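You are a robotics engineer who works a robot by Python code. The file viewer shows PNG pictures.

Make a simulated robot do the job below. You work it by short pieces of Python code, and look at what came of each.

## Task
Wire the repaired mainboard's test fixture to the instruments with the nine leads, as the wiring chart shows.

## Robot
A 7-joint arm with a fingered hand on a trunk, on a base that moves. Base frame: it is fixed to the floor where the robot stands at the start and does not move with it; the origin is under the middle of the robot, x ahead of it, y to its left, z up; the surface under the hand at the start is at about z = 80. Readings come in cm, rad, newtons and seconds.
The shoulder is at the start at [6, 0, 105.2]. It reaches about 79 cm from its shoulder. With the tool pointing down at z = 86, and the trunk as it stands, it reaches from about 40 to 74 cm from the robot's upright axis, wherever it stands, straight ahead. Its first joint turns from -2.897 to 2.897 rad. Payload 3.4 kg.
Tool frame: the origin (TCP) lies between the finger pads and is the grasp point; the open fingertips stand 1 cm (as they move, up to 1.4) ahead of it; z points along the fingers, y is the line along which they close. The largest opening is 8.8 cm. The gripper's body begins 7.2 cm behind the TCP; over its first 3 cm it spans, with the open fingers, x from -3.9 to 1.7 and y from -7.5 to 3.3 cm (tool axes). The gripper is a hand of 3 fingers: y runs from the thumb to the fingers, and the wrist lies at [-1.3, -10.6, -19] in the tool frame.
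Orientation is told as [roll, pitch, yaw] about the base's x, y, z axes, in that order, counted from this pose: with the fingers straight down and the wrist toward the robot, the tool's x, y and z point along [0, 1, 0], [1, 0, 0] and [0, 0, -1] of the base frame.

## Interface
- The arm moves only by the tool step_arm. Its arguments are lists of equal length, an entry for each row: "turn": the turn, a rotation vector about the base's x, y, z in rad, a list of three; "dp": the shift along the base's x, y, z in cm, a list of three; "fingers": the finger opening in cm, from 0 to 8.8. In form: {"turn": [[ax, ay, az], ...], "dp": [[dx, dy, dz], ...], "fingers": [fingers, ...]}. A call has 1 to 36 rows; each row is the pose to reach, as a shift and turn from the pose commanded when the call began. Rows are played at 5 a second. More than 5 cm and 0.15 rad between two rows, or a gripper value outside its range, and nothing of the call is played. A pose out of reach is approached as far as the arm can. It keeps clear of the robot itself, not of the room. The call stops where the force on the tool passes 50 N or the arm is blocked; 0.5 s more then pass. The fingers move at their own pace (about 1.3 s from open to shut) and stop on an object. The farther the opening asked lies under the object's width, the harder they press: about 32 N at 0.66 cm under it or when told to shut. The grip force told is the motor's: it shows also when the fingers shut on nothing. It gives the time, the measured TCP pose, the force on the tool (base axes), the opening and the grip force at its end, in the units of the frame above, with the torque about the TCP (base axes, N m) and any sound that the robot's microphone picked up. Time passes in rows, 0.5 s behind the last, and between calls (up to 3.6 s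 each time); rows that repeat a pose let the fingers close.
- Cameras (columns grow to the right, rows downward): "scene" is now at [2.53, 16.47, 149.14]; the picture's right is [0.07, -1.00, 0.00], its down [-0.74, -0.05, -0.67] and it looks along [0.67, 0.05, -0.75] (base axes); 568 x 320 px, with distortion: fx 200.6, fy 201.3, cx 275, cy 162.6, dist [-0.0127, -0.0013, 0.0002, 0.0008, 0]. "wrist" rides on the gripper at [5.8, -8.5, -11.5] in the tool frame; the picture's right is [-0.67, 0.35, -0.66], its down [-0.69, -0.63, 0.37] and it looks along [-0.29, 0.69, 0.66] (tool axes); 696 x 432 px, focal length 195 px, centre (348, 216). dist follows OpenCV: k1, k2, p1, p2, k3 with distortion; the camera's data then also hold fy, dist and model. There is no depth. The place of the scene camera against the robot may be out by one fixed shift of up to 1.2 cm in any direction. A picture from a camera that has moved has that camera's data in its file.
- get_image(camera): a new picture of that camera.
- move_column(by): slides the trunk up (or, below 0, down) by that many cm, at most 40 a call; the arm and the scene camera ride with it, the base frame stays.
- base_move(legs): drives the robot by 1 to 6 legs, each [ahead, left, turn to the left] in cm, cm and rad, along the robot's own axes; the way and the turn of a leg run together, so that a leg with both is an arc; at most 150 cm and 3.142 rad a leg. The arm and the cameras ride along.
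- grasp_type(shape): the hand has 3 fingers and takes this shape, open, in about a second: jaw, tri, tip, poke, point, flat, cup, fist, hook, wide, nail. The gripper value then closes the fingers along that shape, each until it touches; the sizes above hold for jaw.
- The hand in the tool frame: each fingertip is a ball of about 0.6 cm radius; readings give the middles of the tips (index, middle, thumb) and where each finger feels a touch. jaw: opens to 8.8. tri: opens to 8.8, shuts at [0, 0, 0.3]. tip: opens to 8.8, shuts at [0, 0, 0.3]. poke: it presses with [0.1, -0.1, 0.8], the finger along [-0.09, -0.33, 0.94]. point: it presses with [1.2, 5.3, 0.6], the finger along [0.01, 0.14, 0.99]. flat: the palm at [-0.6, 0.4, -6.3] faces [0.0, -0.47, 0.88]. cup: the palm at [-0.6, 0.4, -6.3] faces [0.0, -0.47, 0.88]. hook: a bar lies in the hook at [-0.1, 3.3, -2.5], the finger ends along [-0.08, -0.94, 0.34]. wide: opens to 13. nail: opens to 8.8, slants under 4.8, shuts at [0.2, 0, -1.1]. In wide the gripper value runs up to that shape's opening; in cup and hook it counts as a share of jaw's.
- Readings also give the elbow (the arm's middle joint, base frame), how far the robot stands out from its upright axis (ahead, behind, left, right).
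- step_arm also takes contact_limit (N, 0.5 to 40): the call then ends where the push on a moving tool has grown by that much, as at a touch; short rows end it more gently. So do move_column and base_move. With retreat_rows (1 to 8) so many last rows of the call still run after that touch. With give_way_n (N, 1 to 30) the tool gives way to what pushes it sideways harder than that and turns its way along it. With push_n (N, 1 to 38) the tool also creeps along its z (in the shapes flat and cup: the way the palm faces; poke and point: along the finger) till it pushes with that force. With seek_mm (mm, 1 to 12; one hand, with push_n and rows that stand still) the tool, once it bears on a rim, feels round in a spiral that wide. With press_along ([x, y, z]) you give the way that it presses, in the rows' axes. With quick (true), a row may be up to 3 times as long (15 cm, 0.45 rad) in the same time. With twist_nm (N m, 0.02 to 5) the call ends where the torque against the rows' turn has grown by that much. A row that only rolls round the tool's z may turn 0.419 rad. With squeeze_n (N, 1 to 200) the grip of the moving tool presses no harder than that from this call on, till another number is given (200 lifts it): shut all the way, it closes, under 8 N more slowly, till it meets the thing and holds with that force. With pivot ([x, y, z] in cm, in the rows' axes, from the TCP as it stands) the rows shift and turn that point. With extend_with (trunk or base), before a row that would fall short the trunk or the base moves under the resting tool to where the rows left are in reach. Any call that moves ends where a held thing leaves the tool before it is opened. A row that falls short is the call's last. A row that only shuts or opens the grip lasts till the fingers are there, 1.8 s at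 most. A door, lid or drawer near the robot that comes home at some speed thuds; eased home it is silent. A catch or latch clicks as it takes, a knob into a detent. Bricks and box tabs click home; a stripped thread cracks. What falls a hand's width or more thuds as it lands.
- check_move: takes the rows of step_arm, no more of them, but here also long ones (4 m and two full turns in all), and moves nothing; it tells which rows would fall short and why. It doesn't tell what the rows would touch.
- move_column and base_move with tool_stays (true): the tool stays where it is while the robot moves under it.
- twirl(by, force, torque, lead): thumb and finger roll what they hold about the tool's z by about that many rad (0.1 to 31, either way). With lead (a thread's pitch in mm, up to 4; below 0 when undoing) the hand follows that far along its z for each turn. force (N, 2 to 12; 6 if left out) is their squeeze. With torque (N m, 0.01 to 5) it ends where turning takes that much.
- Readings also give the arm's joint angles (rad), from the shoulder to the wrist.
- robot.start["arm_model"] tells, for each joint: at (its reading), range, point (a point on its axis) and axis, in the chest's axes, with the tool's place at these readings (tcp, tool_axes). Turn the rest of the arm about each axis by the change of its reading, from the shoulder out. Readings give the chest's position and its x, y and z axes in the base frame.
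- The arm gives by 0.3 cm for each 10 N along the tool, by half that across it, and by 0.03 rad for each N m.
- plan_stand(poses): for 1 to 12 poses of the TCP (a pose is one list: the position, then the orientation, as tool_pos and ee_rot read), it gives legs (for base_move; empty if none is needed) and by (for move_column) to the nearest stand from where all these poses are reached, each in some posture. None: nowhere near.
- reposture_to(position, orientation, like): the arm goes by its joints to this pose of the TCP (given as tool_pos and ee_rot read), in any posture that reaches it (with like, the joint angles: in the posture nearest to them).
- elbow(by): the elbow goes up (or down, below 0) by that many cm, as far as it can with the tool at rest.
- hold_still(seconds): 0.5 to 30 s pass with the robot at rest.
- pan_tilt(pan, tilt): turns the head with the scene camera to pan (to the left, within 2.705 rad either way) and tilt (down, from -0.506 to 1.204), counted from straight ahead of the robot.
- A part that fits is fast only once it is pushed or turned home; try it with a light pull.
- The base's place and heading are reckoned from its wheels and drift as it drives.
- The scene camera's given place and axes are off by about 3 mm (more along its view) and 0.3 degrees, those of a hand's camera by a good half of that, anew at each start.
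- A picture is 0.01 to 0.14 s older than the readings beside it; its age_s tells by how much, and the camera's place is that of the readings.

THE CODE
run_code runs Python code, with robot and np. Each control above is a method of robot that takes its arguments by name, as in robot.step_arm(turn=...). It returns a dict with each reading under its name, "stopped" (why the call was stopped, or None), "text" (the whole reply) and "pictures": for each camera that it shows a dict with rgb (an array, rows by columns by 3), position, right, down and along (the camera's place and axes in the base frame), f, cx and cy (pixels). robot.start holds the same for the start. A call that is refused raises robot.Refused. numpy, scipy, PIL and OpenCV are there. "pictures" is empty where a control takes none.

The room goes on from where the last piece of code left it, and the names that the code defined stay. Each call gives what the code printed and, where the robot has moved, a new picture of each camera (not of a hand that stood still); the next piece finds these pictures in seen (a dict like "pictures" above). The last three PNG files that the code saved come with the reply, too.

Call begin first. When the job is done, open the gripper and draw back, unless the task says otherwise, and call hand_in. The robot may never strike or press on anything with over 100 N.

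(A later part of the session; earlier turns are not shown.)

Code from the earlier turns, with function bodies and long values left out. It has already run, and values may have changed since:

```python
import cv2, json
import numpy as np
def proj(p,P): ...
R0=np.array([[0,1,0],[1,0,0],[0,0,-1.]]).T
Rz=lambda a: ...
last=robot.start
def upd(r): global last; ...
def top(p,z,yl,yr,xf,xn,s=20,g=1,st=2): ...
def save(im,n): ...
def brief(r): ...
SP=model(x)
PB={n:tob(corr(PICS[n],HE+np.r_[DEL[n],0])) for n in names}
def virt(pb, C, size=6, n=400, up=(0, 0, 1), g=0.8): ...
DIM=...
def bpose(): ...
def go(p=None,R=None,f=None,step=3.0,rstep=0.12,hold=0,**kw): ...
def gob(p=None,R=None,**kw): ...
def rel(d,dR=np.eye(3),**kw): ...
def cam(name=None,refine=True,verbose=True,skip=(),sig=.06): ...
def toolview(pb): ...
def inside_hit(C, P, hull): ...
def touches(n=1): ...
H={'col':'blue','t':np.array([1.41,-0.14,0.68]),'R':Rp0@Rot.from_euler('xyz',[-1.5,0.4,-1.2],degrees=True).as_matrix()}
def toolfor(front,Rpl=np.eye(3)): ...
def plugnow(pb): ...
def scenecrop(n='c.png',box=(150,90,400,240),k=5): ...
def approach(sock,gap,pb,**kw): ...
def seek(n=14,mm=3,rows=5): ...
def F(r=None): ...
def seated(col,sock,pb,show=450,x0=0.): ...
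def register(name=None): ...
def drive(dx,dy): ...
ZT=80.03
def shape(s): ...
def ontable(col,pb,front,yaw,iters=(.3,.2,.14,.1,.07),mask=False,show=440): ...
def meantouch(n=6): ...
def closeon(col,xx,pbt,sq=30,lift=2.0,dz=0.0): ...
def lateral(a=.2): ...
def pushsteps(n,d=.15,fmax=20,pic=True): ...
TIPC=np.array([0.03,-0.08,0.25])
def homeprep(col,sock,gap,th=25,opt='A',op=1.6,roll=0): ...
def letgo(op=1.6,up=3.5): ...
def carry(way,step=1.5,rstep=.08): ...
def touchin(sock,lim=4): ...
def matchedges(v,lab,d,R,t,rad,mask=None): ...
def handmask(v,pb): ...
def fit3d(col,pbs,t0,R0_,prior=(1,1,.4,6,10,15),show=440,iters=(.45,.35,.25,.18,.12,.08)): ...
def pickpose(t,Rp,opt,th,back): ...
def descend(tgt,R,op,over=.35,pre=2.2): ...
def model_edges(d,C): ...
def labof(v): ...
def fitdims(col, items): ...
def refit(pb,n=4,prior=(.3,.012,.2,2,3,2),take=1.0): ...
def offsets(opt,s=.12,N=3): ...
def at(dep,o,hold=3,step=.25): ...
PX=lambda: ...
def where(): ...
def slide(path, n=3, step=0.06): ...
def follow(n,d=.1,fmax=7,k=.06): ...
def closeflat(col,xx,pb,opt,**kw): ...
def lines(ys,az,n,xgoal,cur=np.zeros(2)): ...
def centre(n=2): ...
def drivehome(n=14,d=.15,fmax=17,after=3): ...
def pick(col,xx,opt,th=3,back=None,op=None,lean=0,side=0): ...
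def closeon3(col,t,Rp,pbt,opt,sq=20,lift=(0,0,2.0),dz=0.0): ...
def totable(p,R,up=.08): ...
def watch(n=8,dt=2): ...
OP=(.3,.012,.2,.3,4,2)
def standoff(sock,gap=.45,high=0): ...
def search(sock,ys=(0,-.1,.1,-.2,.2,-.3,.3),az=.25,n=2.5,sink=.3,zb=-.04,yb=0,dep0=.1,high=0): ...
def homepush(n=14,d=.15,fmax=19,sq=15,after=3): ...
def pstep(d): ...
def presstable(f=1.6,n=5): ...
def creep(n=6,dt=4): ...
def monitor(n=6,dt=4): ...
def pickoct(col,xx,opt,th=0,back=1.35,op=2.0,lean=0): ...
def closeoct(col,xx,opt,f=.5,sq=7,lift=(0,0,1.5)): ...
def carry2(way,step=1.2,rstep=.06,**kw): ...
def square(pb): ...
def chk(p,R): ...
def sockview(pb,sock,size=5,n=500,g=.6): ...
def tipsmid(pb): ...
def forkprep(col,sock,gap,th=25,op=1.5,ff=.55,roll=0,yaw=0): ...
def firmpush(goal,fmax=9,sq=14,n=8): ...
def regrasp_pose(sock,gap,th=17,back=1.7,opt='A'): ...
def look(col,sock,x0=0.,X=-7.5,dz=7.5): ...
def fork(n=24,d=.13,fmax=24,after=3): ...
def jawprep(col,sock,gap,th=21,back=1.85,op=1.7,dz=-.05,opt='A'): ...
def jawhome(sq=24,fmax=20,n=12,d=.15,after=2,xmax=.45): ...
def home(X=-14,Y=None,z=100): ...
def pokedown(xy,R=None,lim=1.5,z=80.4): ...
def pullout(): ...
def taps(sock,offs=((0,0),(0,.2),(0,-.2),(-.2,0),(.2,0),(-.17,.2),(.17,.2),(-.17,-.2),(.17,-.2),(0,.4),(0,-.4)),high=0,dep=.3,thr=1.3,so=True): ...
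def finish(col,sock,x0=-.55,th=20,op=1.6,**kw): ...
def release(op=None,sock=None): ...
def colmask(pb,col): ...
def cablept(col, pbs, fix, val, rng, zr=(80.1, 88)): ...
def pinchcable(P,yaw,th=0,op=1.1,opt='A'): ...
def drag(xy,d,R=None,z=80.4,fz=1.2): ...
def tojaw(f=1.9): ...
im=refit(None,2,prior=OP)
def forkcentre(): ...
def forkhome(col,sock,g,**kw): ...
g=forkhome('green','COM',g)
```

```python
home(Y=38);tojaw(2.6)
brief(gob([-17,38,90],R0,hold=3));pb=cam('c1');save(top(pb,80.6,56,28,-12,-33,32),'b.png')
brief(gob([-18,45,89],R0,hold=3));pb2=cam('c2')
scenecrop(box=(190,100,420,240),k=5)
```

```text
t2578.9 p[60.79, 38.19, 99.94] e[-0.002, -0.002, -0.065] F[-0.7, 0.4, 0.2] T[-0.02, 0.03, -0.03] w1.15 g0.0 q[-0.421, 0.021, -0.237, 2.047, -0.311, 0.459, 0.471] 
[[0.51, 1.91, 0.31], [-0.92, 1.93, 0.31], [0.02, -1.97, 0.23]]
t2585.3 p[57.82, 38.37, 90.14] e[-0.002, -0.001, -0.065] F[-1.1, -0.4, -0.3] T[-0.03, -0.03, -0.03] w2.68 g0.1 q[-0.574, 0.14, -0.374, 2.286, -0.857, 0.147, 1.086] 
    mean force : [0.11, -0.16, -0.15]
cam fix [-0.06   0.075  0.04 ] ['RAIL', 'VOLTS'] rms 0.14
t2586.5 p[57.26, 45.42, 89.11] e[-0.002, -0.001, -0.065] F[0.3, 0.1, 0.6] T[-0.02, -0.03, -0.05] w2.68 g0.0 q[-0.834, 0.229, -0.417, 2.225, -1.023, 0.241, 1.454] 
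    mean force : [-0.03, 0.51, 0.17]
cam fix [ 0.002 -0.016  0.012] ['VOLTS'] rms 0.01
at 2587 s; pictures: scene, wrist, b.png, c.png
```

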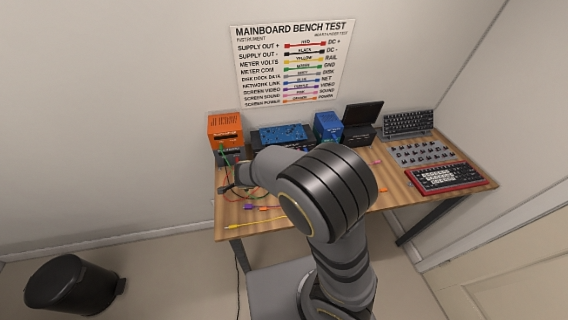

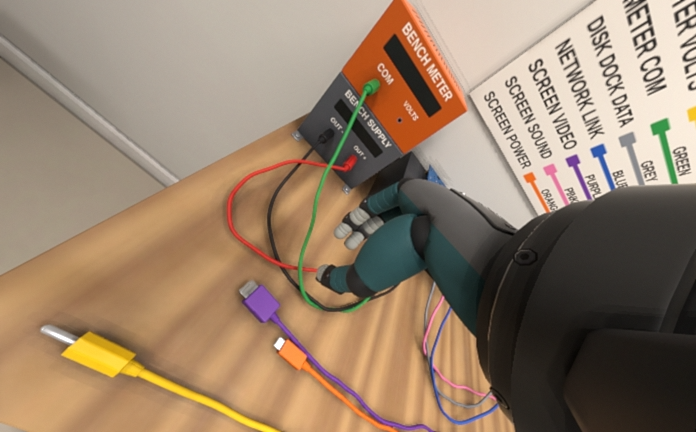

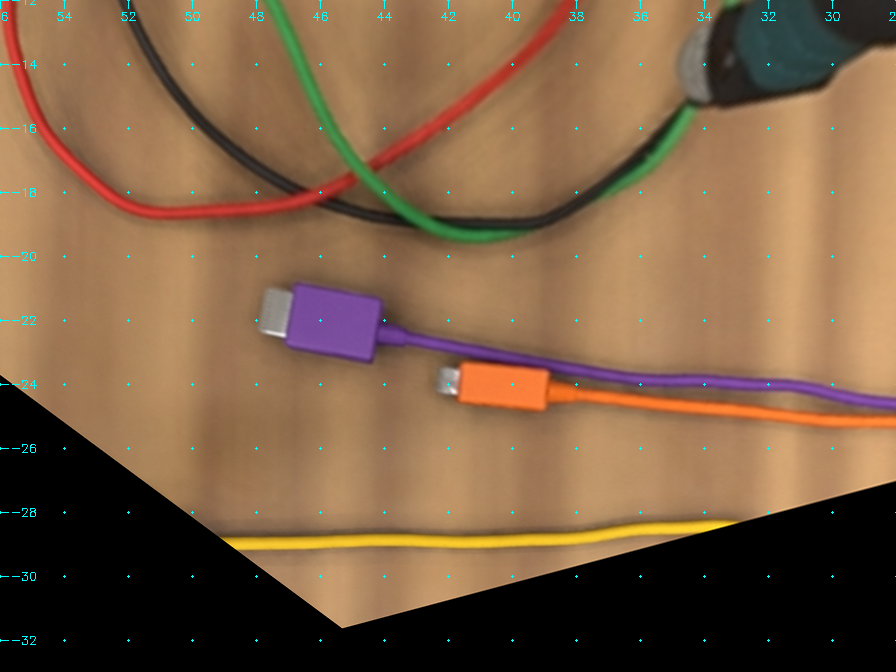

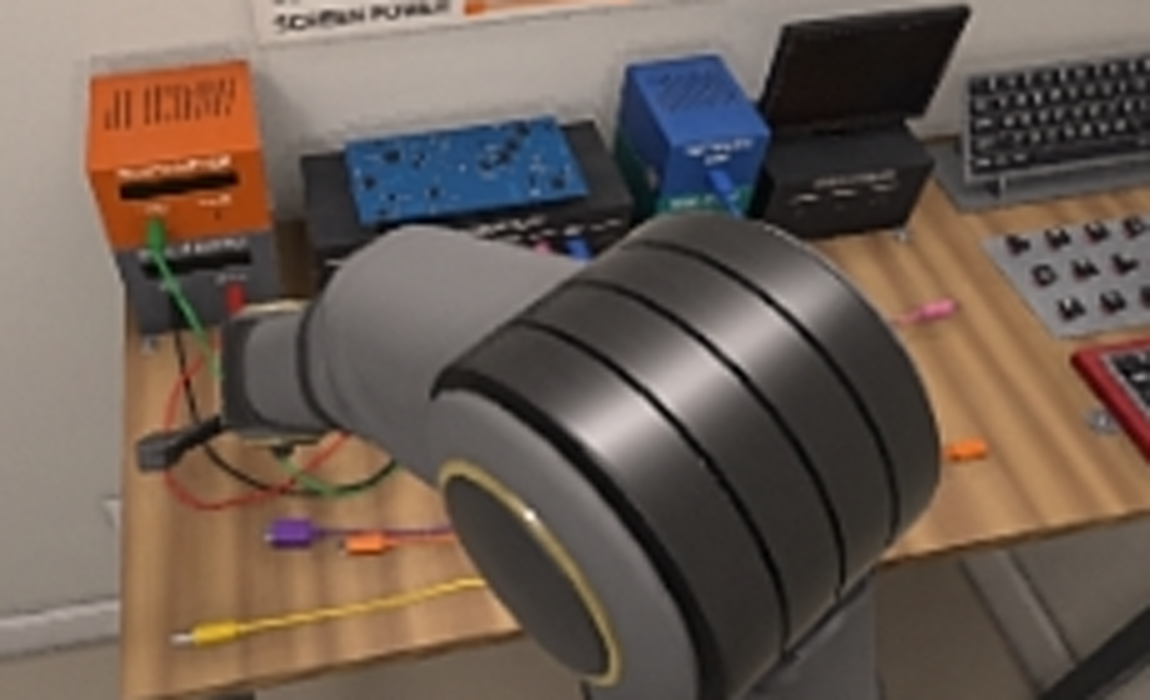

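```python
brief(gob([-20,52,88],Rz(-25)@R0,hold=3));pb3=cam('c3')
dp=fitdims('purple',[(n,[-21.8,47.0],80) for n in('c1','c2','c3')])
do=fitdims('orange',[(n,[-24.0,41.7],87) for n in('c1','c2','c3')])
DIM['purple'].update(dp);DIM['orange'].update(do)
ims=[[ontable(c,PB[n],fr,yw,show=400)[1] for n in('c1','c2','c3')] for c,fr,yw in(('purple',[-21.8,47.0],80),('orange',[-24,41.7],87))]
save(np.vstack([np.hstack(i) for i in ims]),'a.png')
```

```text
t2588.0 p[55.7, 52.47, 88.05] e[-0.002, -0.003, -0.507] F[-0.3, -0.2, -0.3] T[-0.01, 0.04, 0.0] w2.68 g0.1 q[-1.03, 0.433, -0.333, 1.972, -0.794, 0.686, 1.841] 
    mean force : [-0.37, -0.1, -0.25]
cam fix [-0.052 -0.056 -0.034] ['VOLTS'] rms 0.03
purple {'L': 2.737, 'w': 1.957, 'h': 1.056, 'oct': 0, 'nl': 0.909, 'nw': 1.4, 'nh': 0.45} [[-21.86, 46.9, 79.23], [-21.84, 46.87, 78.89], [-21.73, 46.76, 78.55]]
orange {'L': 2.699, 'w': 1.283, 'h': 0.614, 'oct': 0, 'nl': 0.679, 'nw': 0.83, 'nh': 0.25} [[-23.9, 41.6, 83.83], [-23.9, 41.52, 84.32], [-23.78, 41.38, 84.39]]
purple on table [-21.86  46.9   80.03  79.22] err 0.013
purple on table [-21.84  46.87  80.03  78.87] err 0.023
purple on table [-21.74  46.76  80.03  78.47] err 0.036
orange on table [-23.9   41.6   80.03  83.81] err 0.02
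orange on table [-23.91  41.52  80.03  84.73] err 0.045
orange on table [-23.78  41.37  80.03  84.42] err 0.037
at 2588 s; pictures: scene, wrist, a.png
```

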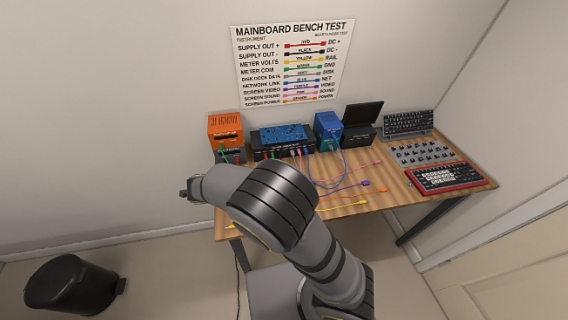

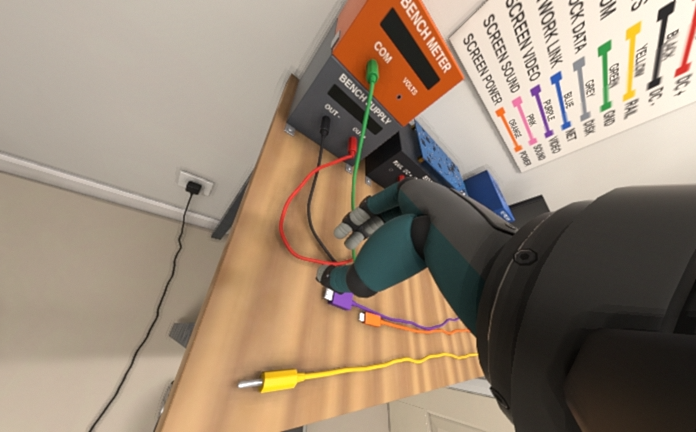

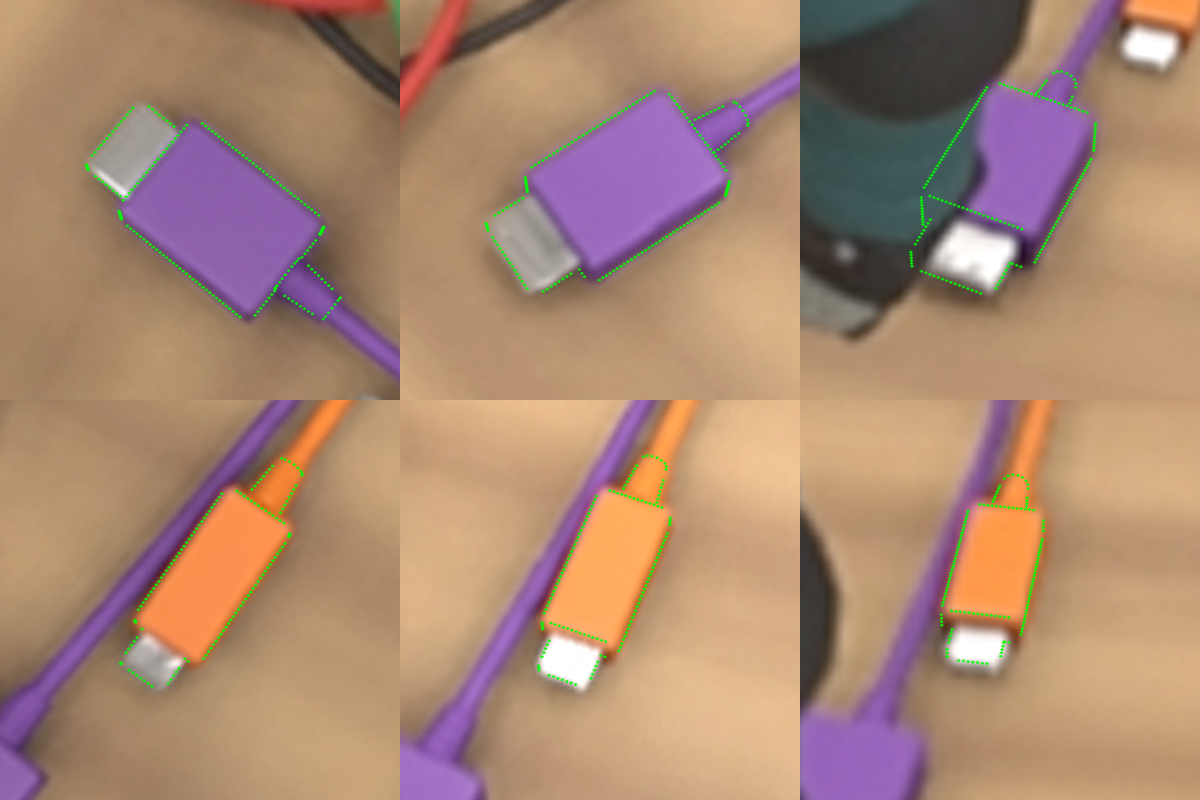

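```python
DIM['orange'].update(h=.65,L=2.72,w=1.27)
xx,im=ontable('purple',PB['c2'],[-21.84,46.87],79)
x3,im=pickoct('purple',xx,'B',th=2,back=1.5,op=2.65);save(im,'b.png')
BP=(.3,.012,.2,2,3,2)
def closebox(col,xx,opt,f=.3,sq=8,lift=(0,0,1.5)):
    r=rel([0,0,0],f=f,hold=8,squeeze_n=sq);brief(r)
    if r['stopped']:r=rel([0,0,0],f=f,hold=6);brief(r)
    pb1=cam(verbose=False);print('tp',pb1['tp'].round(2),'tips',[(pb1['tp']+pb1['tR']@t).round(2).tolist() for t in pb1['tips']])
    r=rel(lift,step=.4,hold=1);brief(r)
    H.update(col=col,t=pb1['tR'].T@(np.r_[xx[:2],ZT+DIM[col]['h']/2]-pb1['tp']),R=pb1['tR'].T@Rz(xx[3]),opt=opt,roll=0);print('expected',H['t'].round(2))
    return refit(None,3,prior=BP)
im=closebox('purple',x3,'B',f=.9)
upd(robot.hold_still(seconds=10));im2=refit(None,3,prior=BP);save(np.hstack([im,im2]),'a.png')
```

```text
purple on table [-21.84  46.87  80.03  78.9 ] err 0.024
t2589.4 p[53.08, 46.3, 85.82] e[0.035, -0.006, -0.267] F[-0.4, 0.4, 0.3] T[0.01, 0.01, -0.03] w2.68 g0.1 q[-1.089, 0.279, -0.539, 2.342, -1.312, 0.321, 2.086] 
cam fix [-0.082 -0.056  0.027] ['RAIL', 'VOLTS'] rms 0.1
STOPPED: stopped in row 12: the force on the tool changed by as much as was asked; the commanded pose now lies on the row's line, as far along as the tool got []
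t2595.6 p[53.4, 45.94, 81.09] e[0.032, 0.002, -0.266] F[-0.7, 0.6, 2.4] T[-0.05, -0.02, 0.03] w2.71 g0.0 q[-1.127, 0.499, -0.59, 2.318, -1.763, 0.209, 2.641] STOP: stopped in row 12: the force on the tool changed by as much as was asked; the commanded pose now lies on the row's line, as far along as the tool got
    touch : [None, [-1.21, 1.72, 0.99], None]
    stopped in row 12 : the force on the tool changed by as much as was asked; the commanded pose now lies on the row's line, as far along as the tool got
cam fix [-0.013  0.047 -0.048] ['RAIL', 'VOLTS'] rms 0.13
tool [-22.028  45.292  80.994] aim [-22.133  45.388  81.13 ]
purple on table [-21.89  46.82  80.03  78.51] err 0.036
pressed [0.2 0.7 4.2] 2.29 [None, [-1.16, 1.56, 0.95], [0.27, -2.13, 1.03]] tp [-22.05  45.34  81.  ] tips [[-20.2, 45.49, 80.74], [-20.5, 44.1, 80.66], [-23.86, 45.75, 80.74]]
purple on table [-21.71  46.83  80.03  78.89] err 0.036
plug in tool [1.51 0.04 0.49]
t2599.7 p[53.25, 45.99, 81.04] e[0.033, 0.001, -0.267] F[0.3, 0.1, 3.4] T[-0.03, 0.0, -0.02] w1.46 g8.3 q[-1.127, 0.497, -0.588, 2.32, -1.765, 0.211, 2.644] 
    mean force : [0.63, 0.25, 4.16]
    touch : [[0.43, 0.98, 0.47], [-0.92, 1.08, 0.47], [0.11, -1.22, 0.35]]
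tp [-22.05  45.31  80.99] tips [[-20.69, 45.57, 80.58], [-20.85, 44.13, 80.69], [-23.55, 45.58, 80.66]]
t2601.0 p[53.21, 46.07, 82.28] e[0.03, 0.004, -0.264] F[-0.2, 0.0, -0.1] T[0.01, 0.01, 0.0] w1.46 g8.2 q[-1.154, 0.445, -0.614, 2.328, -1.583, 0.216, 2.442] 
    touch : [[0.47, 0.93, 0.18], [-0.86, 1.06, 0.35], [0.05, -1.02, 0.27]]
expected [1.54 0.03 0.48]
touch [[0.45, 0.94, 0.31], [-0.86, 1.0, 0.27], [-0.03, -0.99, 0.28]] w 1.46
in hand: shift [-0.08  0.   -0.1 ] roll,pitch,yaw [-0.6  0.4  0.4] front [ 1.45 -0.06  0.59] err 0.023
touch [[0.54, 0.93, 0.28], [-1.0, 0.94, 0.31], [-0.02, -0.98, 0.28]] w 1.46
in hand: shift [ 0.07 -0.    0.03] roll,pitch,yaw [ 0.1  1.  -1.1] front [ 1.52 -0.08  0.55] err 0.045
at 2614 s; pictures: scene, wrist, b.png, a.png
```

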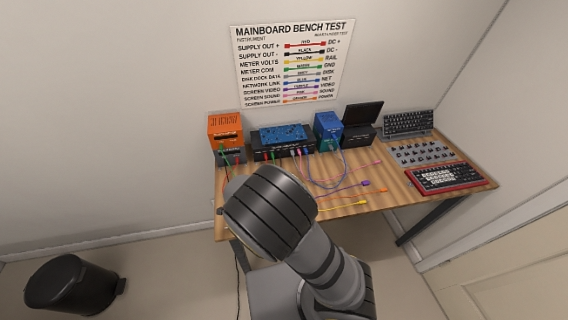

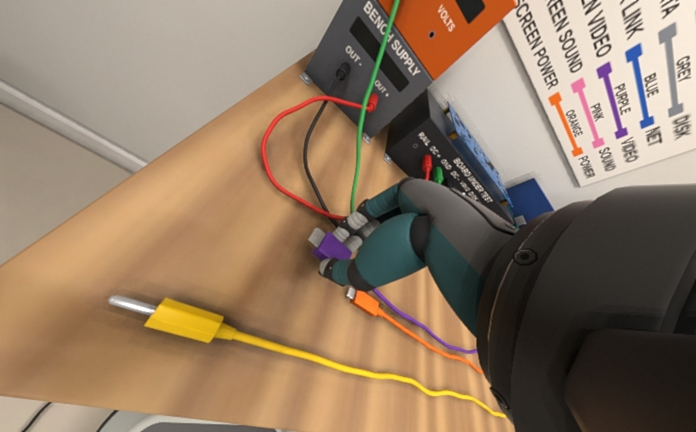

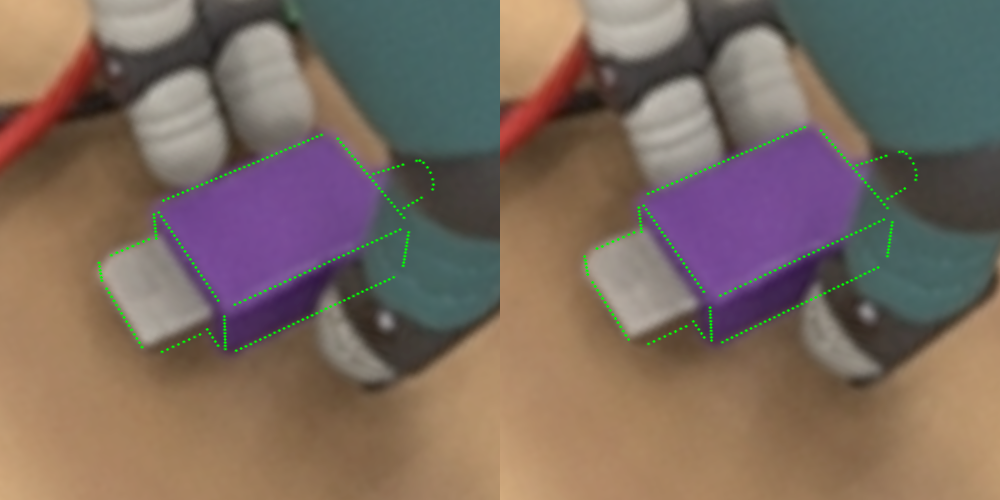

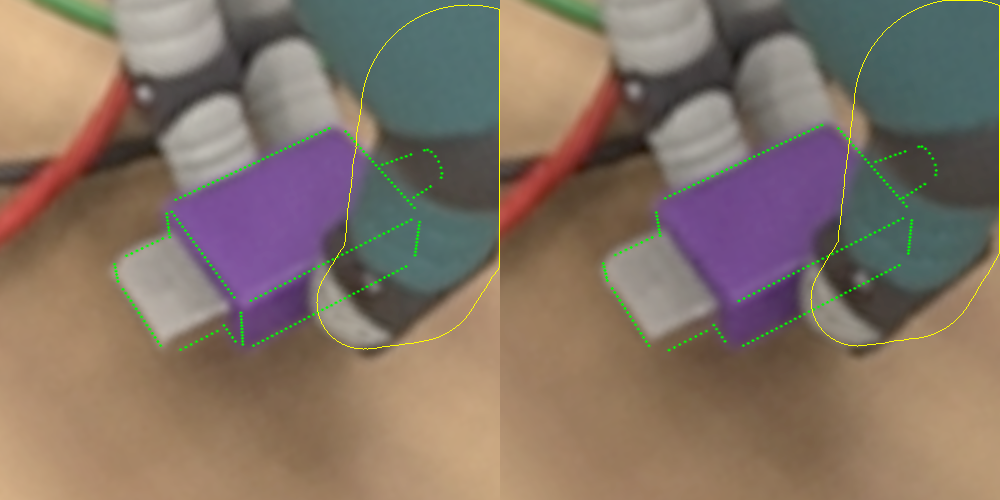

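```python
ok=carry2([(-21.5,44,86,72),(-19,36,89,45),(-15,29,89,15),(-11.5,26.4,87.5,0)],contact_limit=4);go(hold=2)
im=refit(None,4,prior=BP);im2=refit(None,4,prior=BP);save(np.hstack([im,im2]),'a.png');pb=cam('r');print(plugnow(pb))
scenecrop(box=(190,100,420,240),k=5)
```

```text
(-21.5, 44, 86, 72) F [-0.5  0.4  0.2] w 1.46 8.6 q [-1.061, 0.23, -0.586, 2.375, -1.236, 0.333, 2.039]
(-19, 36, 89, 45) F [-0.2  0.2  0.3] w 1.53 8.0 q [-0.941, 0.18, -0.614, 2.299, -0.92, 0.586, 1.957]
(-15, 29, 89, 15) F [-0.5 -0.2 -0.2] w 1.53 8.3 q [-0.754, 0.412, -0.621, 2.021, -0.576, 0.791, 1.969]
(-11.5, 26.4, 87.5, 0) F [-0.5 -0.5 -0.6] w 1.6 8.0 q [-0.607, 0.628, -0.585, 1.758, -0.386, 0.929, 1.983]
touch [[0.5, 0.93, 0.29], [-1.0, 1.0, 0.32], [-0.02, -1.06, 0.3]] w 1.6
in hand: shift [-0.05 -0.    0.07] roll,pitch,yaw [ 1.8 -1.4  0.4] front [ 1.47 -0.07  0.49] err 0.024
touch [[0.52, 0.97, 0.32], [-1.04, 1.0, 0.29], [-0.0, -1.02, 0.28]] w 1.6
in hand: shift [-0.   -0.   -0.02] roll,pitch,yaw [ 0.8  0.  -0. ] front [ 1.47 -0.05  0.51] err 0.031
(array([-11.613,  26.431,  87.47 ]), array([ 2.472, -1.343,  0.679]))
at 2631 s; pictures: scene, wrist, a.png, c.png
```

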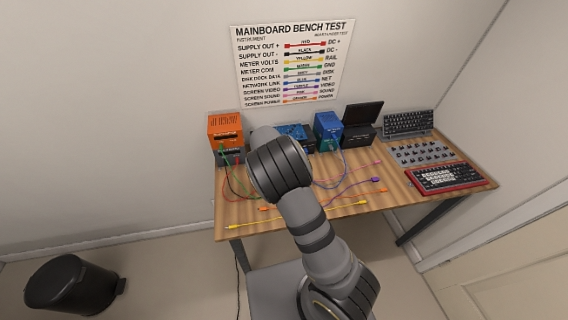

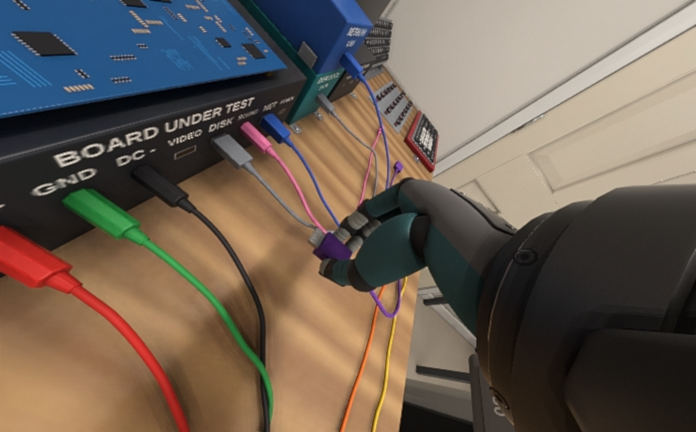

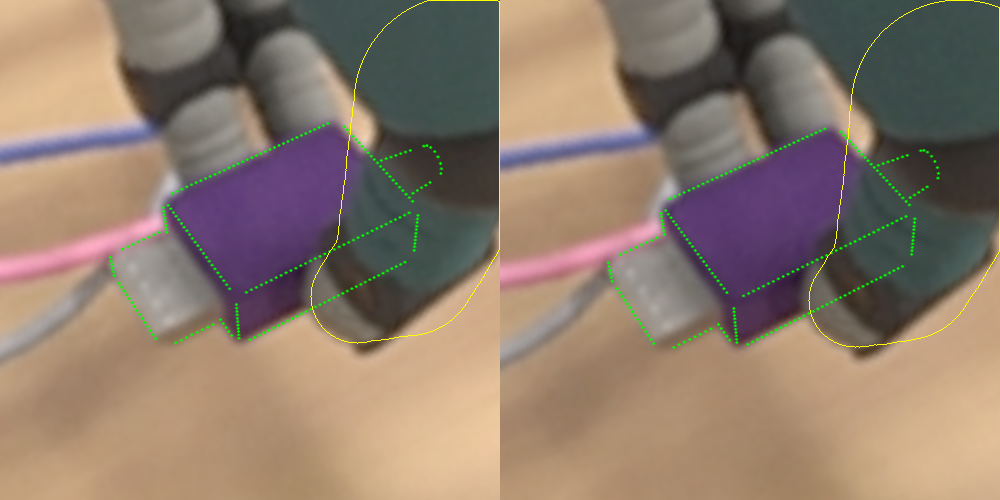

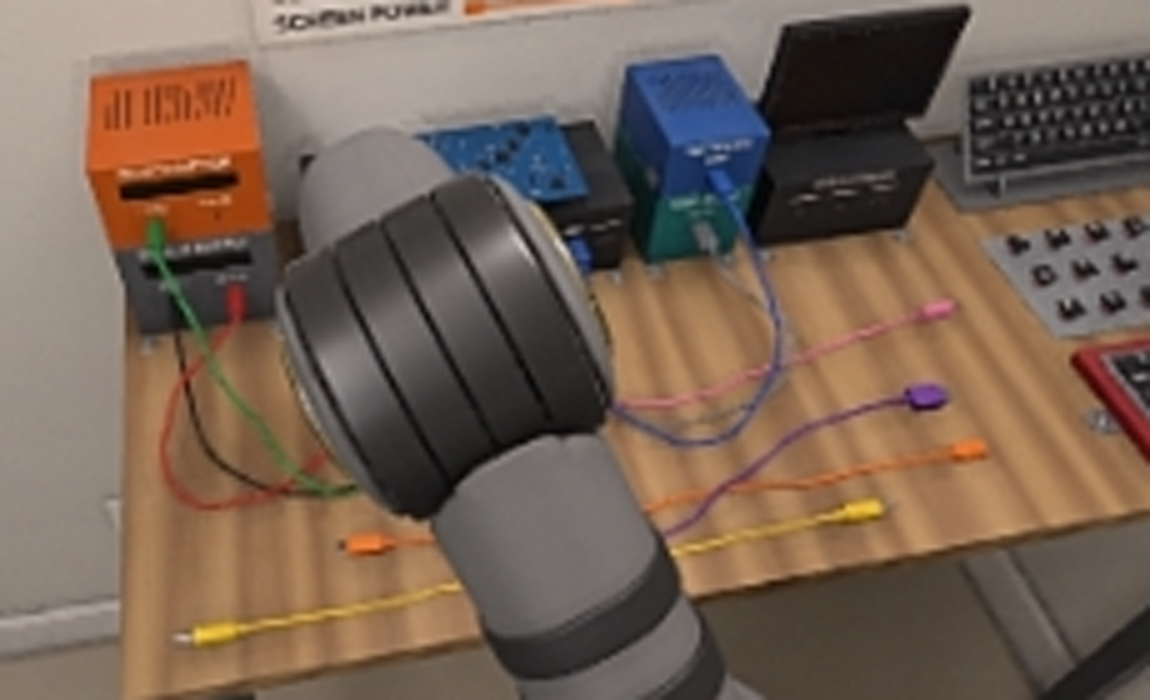

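```python
ok=carry2([(-13.5,26.4,86.3,0)],contact_limit=4);go(hold=3)
pb=cam('r');print(plugnow(pb))
a,v=virt(pb,SP['VIDEO'],5,500,g=.6);u=proj(v,np.array([SP['VIDEO']]))[0];cv2.circle(a,tuple(u.round().astype(int).tolist()),3,(255,0,0),-1);save(a,'b.png')
ok=standoff('VIDEO',gap=.4,high=2.0);print(ok,F(),last.get('touch'))
pb=cam('n1');save(virt(pb,SP['VIDEO']+[-2.5,0,0],9,600,g=.6)[0],'a.png')
```

```text
(-13.5, 26.4, 86.3, 0) F [-1.6  1.2 -0.2] w 1.6 8.3 q [-0.663, 0.634, -0.604, 1.827, -0.419, 0.92, 2.049]
cam fix [-0.024 -0.046  0.018] ['VIDEO'] rms 0.01
(array([-13.694,  26.432,  86.358]), array([-0.028, -0.113,  0.189]))
cam fix [-0.061 -0.083  0.042] ['VIDEO'] rms 0.02
move [12.31 -0.   -1.71]
standoff (array([-1.283, 26.546, 84.495]), array([-0.073, -0.138, -0.352])) F [ 0.6 -0.2 -0.4] [[0.33, 1.02, 0.29], [-1.13, 1.04, 0.29], [-0.03, -1.02, 0.24]]
True [ 0.6 -0.2 -0.4] [[0.33, 1.02, 0.29], [-1.13, 1.04, 0.29], [-0.03, -1.02, 0.24]]
at 2641 s; pictures: scene, wrist, b.png, a.png
```

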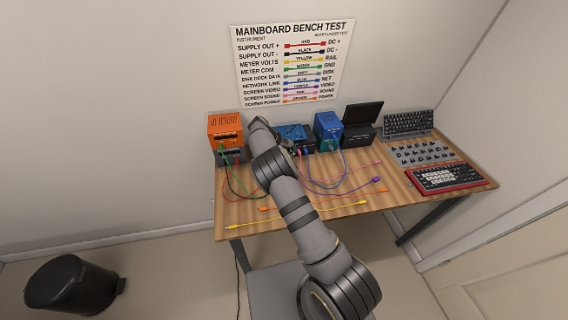

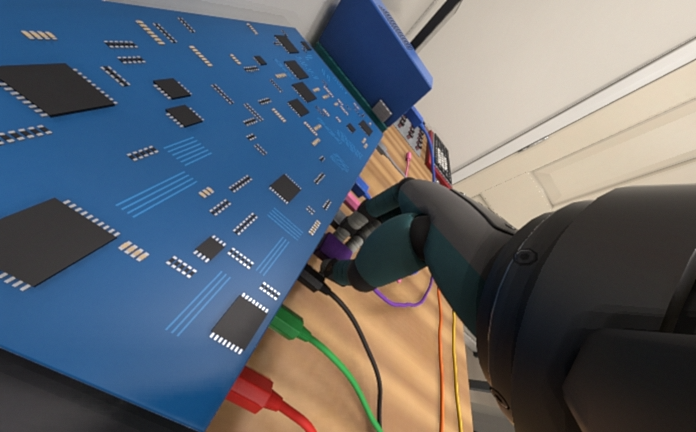

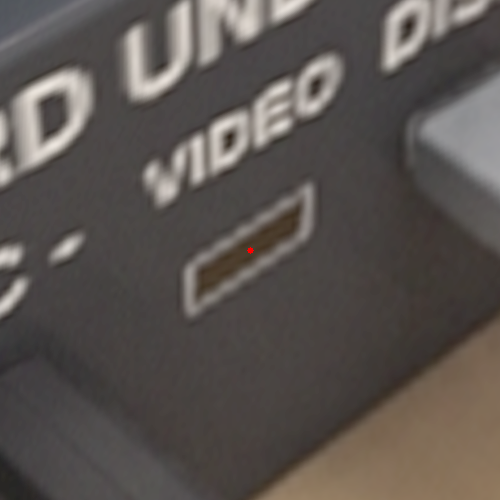

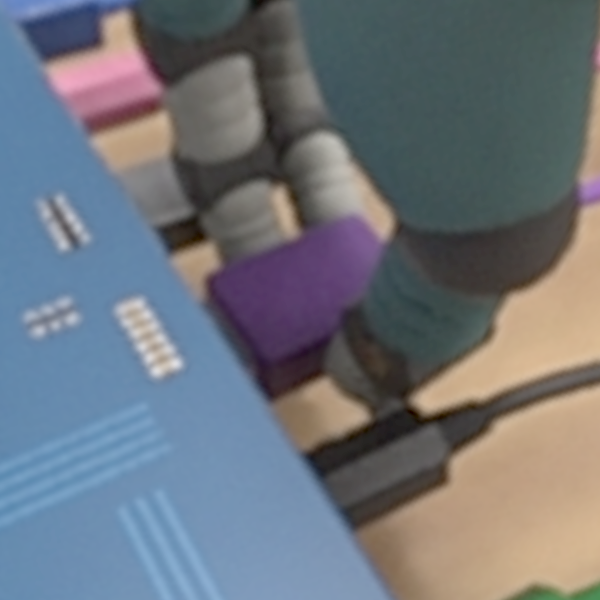

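```python
FL=((0,0),(0,.15),(0,-.15),(-.15,0),(.15,0),(-.15,.15),(-.15,-.15),(.15,.15),(.15,-.15),(0,.3),(0,-.3))
ok=taps('VIDEO',offs=[np.array(o)+[-.06,.03] for o in FL],so=False);print(ok,last.get('touch'))
```

```text
[-0.06  0.03] [-0.77 26.43 84.53] [-2.   0.1  0.4] 1.6
[-0.06  0.18] [-0.71 26.47 84.7 ] [-2.7  0.1 -0.2] 1.59
[-0.06 -0.12] [-0.76 26.41 84.4 ] [-2.2  0.4  0.1] 1.49
[-0.21  0.03] [-0.75 26.2  84.61] [-1.8  0.7  0.4] 1.49
[0.09 0.03] [-0.77 26.49 84.53] [-2.3 -0.3  0.8] 1.5
[-0.21  0.18] [-0.71 26.29 84.64] [-2.5 -0.4  0.2] 1.6
[-0.21 -0.12] [-0.8  26.36 84.38] [-2.6  0.5  0.5] 1.63
[0.09 0.18] [-0.82 26.58 84.66] [-1.9  0.1  0.3] 1.48
[ 0.09 -0.12] [-0.76 26.51 84.32] [-2.2 -1.2  0.8] 1.49
[-0.06  0.33] [-0.81 26.53 84.83] [-2.5  0.1  0.1] 1.49
[-0.06 -0.27] [-0.82 26.37 84.16] [-3.7 -0.1  0.2] 1.48
False [[0.58, 1.04, 0.32], [-1.06, 1.04, 0.31], [-0.05, -0.97, 0.27]]
at 2674 s; pictures: scene, wrist
```

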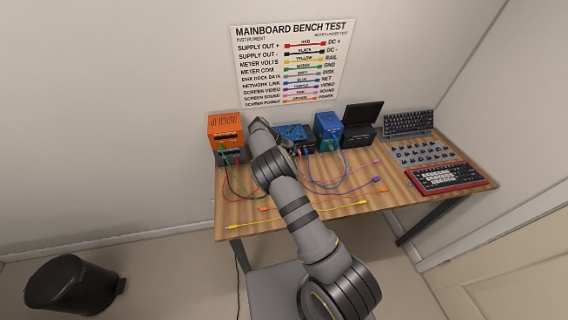

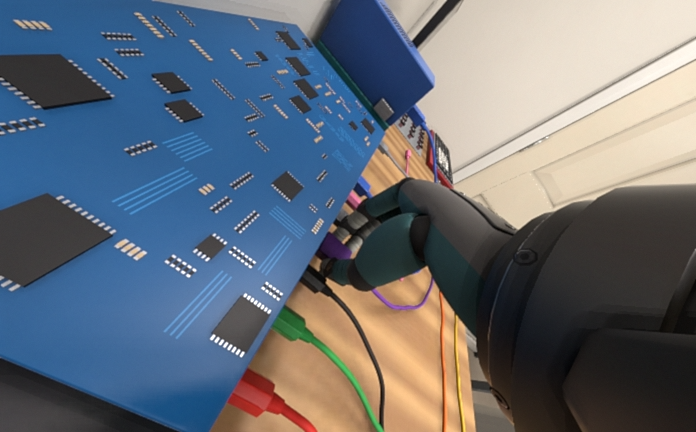

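```python
rel([0,0,0],hold=1,squeeze_n=11)
f=at(.05,np.array([-.08,0]),hold=2);print(f,where())
ok=lines((0,-.08,.08,-.16,.16,-.24,.24),.25,2.2,-.62);print(ok)
```

```text
[-0.4  0.  -0.3] [-0.95  26.462 84.424]
0 [-0.92 26.42 84.35] [-2.2  0.1 -0.2] 1.61 [[0.38, 0.87, 0.26], [-0.95, 0.96, 0.34], [0.01, -0.92, 0.16]] 
-0.08 [-0.68 26.44 84.4 ] [-1.1 -1.1 -0.5] 1.45 [[0.4, 0.94, 0.26], [-1.02, 0.9, 0.27], [0.0, -0.98, 0.36]] 
0.08 [-0.79 26.53 84.38] [-1.5 -1.9  0.8] 1.4 [[0.38, 0.93, 0.29], [-0.89, 0.97, 0.31], [0.0, -0.98, 0.29]] 
-0.16 [-0.71 26.36 84.38] [-1.1 -0.7  0.4] 1.43 [[0.4, 0.9, 0.32], [-0.9, 0.99, 0.38], [0.03, -0.99, 0.32]] 
0.16 [-0.71 26.52 84.46] [-2.5 -3.1 -0.8] 1.52 [[0.55, 1.11, 0.28], [-0.95, 0.98, 0.31], [-0.04, -1.01, 0.34]] 
-0.24 [-0.67 26.26 84.34] [-2.3  0.5  1. ] 1.47 [[0.47, 0.88, 0.26], [-0.95, 1.15, 0.35], [0.09, -1.11, 0.27]] 
0.24 [-0.69 26.62 84.46] [-1.  -2.2 -0.8] 1.53 [[0.49, 1.08, 0.25], [-0.91, 1.0, 0.31], [-0.01, -1.0, 0.17]] 
False
at 2711 s; pictures: scene, wrist
```

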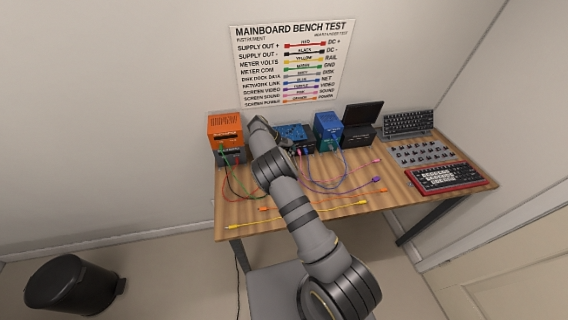

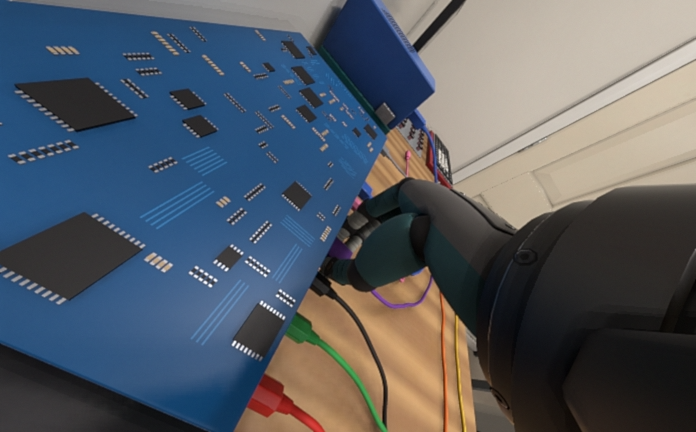

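```python
r=rel([0,-.28,0],step=.1,hold=3);print(F(),where())
o=lateral(.18);print(where())
pb=cam('n1');a=virt(pb,SP['VIDEO']+[-2.2,0,0],7,500,g=.6)[0];b=virt(toolview(pb),np.array([.6,0,.4]),6,500,up=(0,0,-1),g=.7)[0];save(np.hstack([a,b]),'a.png')
```

```text
[-2.8 -1.6 -0.3] [-0.637 26.5   84.438]
Y+,Y-,Z+,Z-,0: [-1.6 -1.8 -0.1] [-1.5  0.  -0.2] [-1.2 -0.9 -0.8] [-2.4 -1.3  0.7] [-3.3 -1.2  0. ]
[-0.626 26.374 84.44 ]
at 2716 s; pictures: scene, wrist, a.png
```

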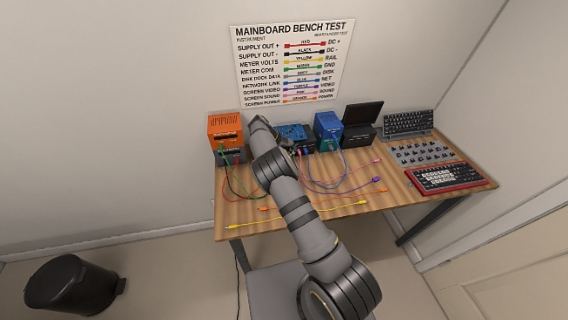

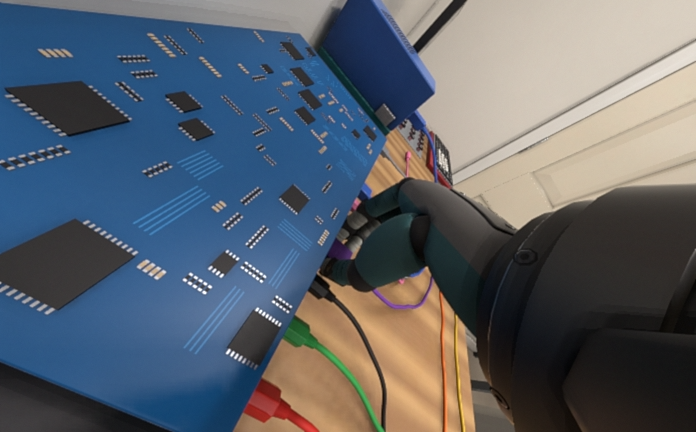

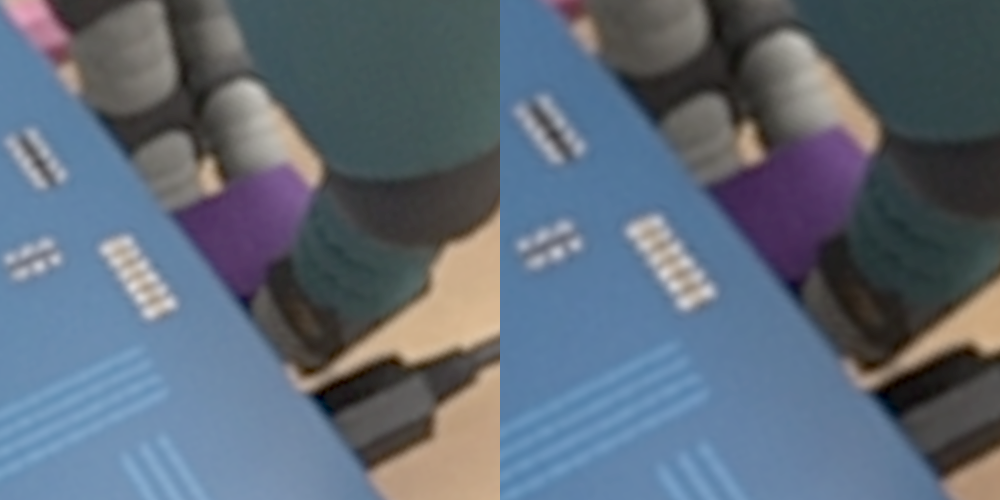

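```python
import inspect
r=rel([0,0,0],hold=2);print(F(),r['gripper_width'],r['gripper_force'],r.get('touch'),where())
centre(2);print(where())
o=lateral(.2)
pb=cam('v');save(virt(pb,SP['VIDEO']+[-1.2,0,0],7,600,g=.6)[1] if False else pb['rgb'],'a.png')
```

```text
[-3.5 -1.6 -0.3] 1.52 11.2 [[0.5, 0.98, 0.36], [-0.94, 1.1, 0.3], [0.01, -0.95, 0.26]] [-0.619 26.375 84.45 ]
centre [-0.1 -0.1 -0.2] -> [ 0.3  0.2 -0. ]
centre [ 0.3  0.2 -0. ] -> [ 0.6  0.1 -0.3]
[-0.815 26.344 84.422]
Y+,Y-,Z+,Z-,0: [-0.7 -1.9 -0.2] [ 0.6 -0.3 -0.2] [ 0.3  0.1 -0.4] [-0.3 -0.1  0.3] [-0.2  0.6 -0.2]
at 2725 s; pictures: scene, wrist, a.png
```

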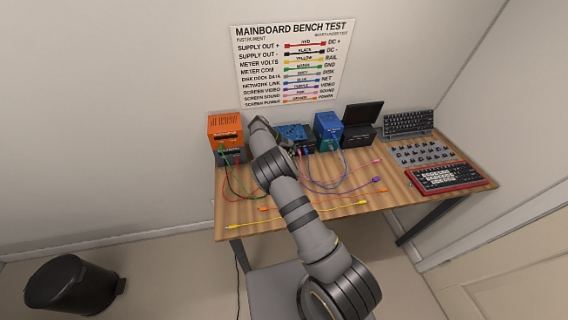

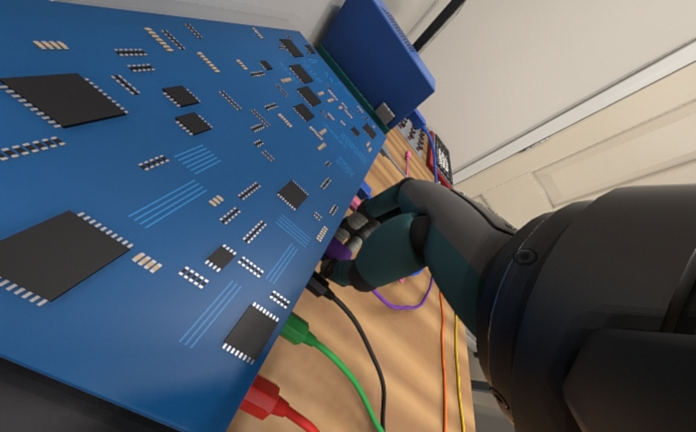

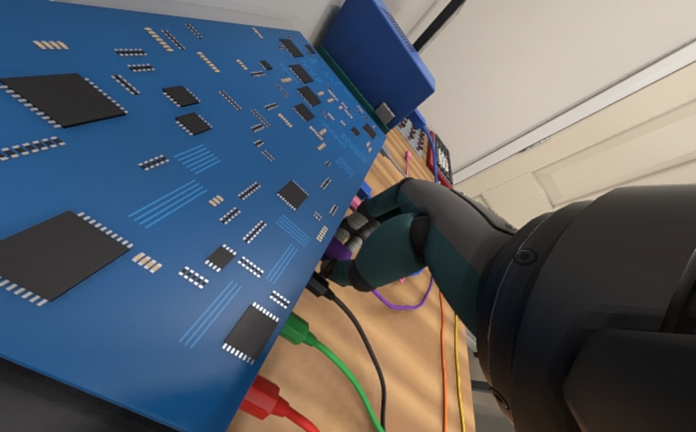

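```python
for i in range(6):
    r=rel([.1,0,0],hold=2);print(i,where().round(2),F(),r['ft_torque'],r['gripper_width'],r.get('touch'))
    if F()[0]<-4.5:break
o=lateral(.25);print(where())
```

```text
0 [-0.78 26.44 84.45] [-2.5 -0.4  0.1] [-0.02, 0.02, -0.03] 1.49 [[0.51, 0.94, 0.34], [-0.84, 0.92, 0.27], [0.0, -1.12, 0.39]]
1 [-0.76 26.34 84.56] [-4.6 -0.9 -0.2] [-0.02, 0.0, -0.01] 1.49 [[0.57, 0.97, 0.36], [-0.89, 0.99, 0.35], [-0.04, -1.1, 0.34]]
Y+,Y-,Z+,Z-,0: [-5.6 -1.5 -0.4] [-5.3  1.   0. ] [-5.6 -0.1  0. ] [-6.   0.3  1.3] [-6.5 -0.2 -0.1]
[-0.727 26.571 84.417]
at 2732 s; pictures: scene, wrist
```

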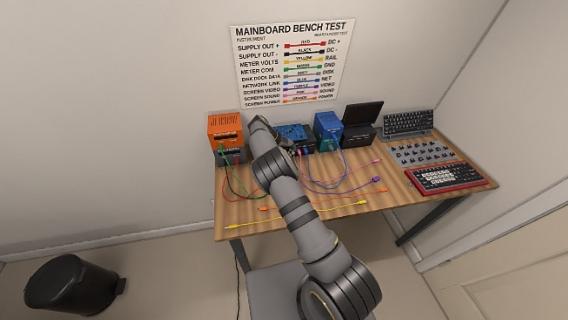

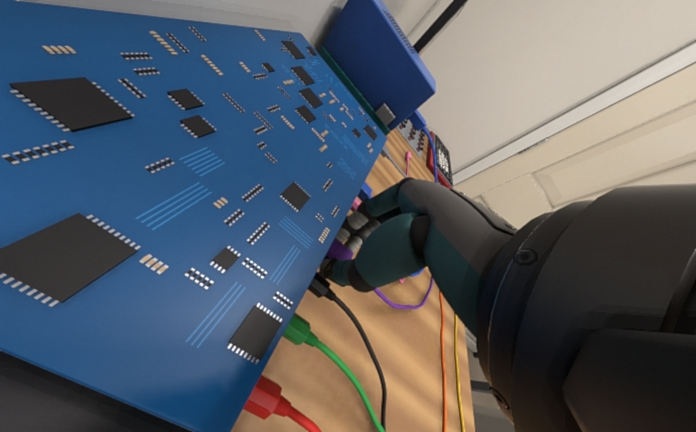

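```python
r=rel([-.6,0,0],step=.2,hold=1,squeeze_n=8);print(F(),r['gripper_width'],r.get('touch'))
r=rel([-1.2,0,0],step=.4,hold=1);print(F())
r=rel([-1,0,2.0],step=.6,hold=1);print(F(),r.get('touch'))
r=rel([-8,0,0],step=1.,hold=2,contact_limit=4);brief(r)
im=refit(None,4,prior=BP);save(im,'a.png');print(H)
pb=cam('v');print(plugnow(pb))
save(virt(pb,SP['VIDEO'],5,600,g=.6)[1],'b.png')
```

```text
[-0.9  0.4  0.1] 1.59 [[0.49, 1.04, 0.36], [-0.98, 0.84, 0.26], [0.17, -1.15, 0.35]]
[-0.4 -0.   0.5]
[-0.2 -0.5 -0.6] [[0.51, 1.01, 0.34], [-0.94, 0.85, 0.3], [-0.06, -1.05, 0.33]]
t2739.9 p[61.11, 26.5, 86.9] e[0.027, -0.037, -1.64] F[0.4, -0.2, -1.2] T[-0.03, 0.0, 0.02] w1.63 g8.0 q[-0.628, 0.707, -0.606, 1.707, -0.361, 0.963, 1.99] 
    mean force : [0.39, -0.2, -0.03]
    touch : [[0.53, 0.89, 0.34], [-0.83, 1.04, 0.35], [0.02, -1.06, 0.31]]
touch [[0.51, 0.89, 0.33], [-0.77, 0.91, 0.32], [0.12, -1.14, 0.3]] w 1.62
in hand: shift [ 0.03 -0.    0.13] roll,pitch,yaw [ 1.  -0.5 -1.1] front [ 1.51 -0.15  0.37] err 0.046
{'col': 'purple', 't': array([ 1.508, -0.153,  0.375]), 'R': array([[ 0.999,  0.023,  0.023],
       [ 0.022, -0.998,  0.052],
       [ 0.024, -0.051, -0.998]]), 't0': array([ 1.548, -0.04 ,  0.527]), 'R0': array([[ 0.998, -0.012,  0.065],
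       [-0.012, -1.   , -0.005],
       [ 0.065,  0.005, -0.998]]), 'opt': 'B', 'roll': 0}
cam fix [-0.034 -0.03   0.002] ['VIDEO'] rms 0.01
(array([-11.405,  26.528,  86.438]), array([ 0.891, -0.026, -1.475]))
Traceback (most recent call last):
  File "code211", line 7, in <module>
    save(virt(pb,SP['VIDEO'],5,600,g=.6)[1],'b.png')
    ~~~~^^^^^^^^^^^^^^^^^^^^^^^^^^^^^^^^^^^^^^^^^^^^
  File "code6", line 47, in save
    def save(im,n): Image.fromarray(im).save(n)
                    ~~~~~~~~~~~~~~~^^^^
AttributeError: 'dict' object has no attribute '__array_interface__'
at 2742 s; pictures: scene, wrist, a.png
```

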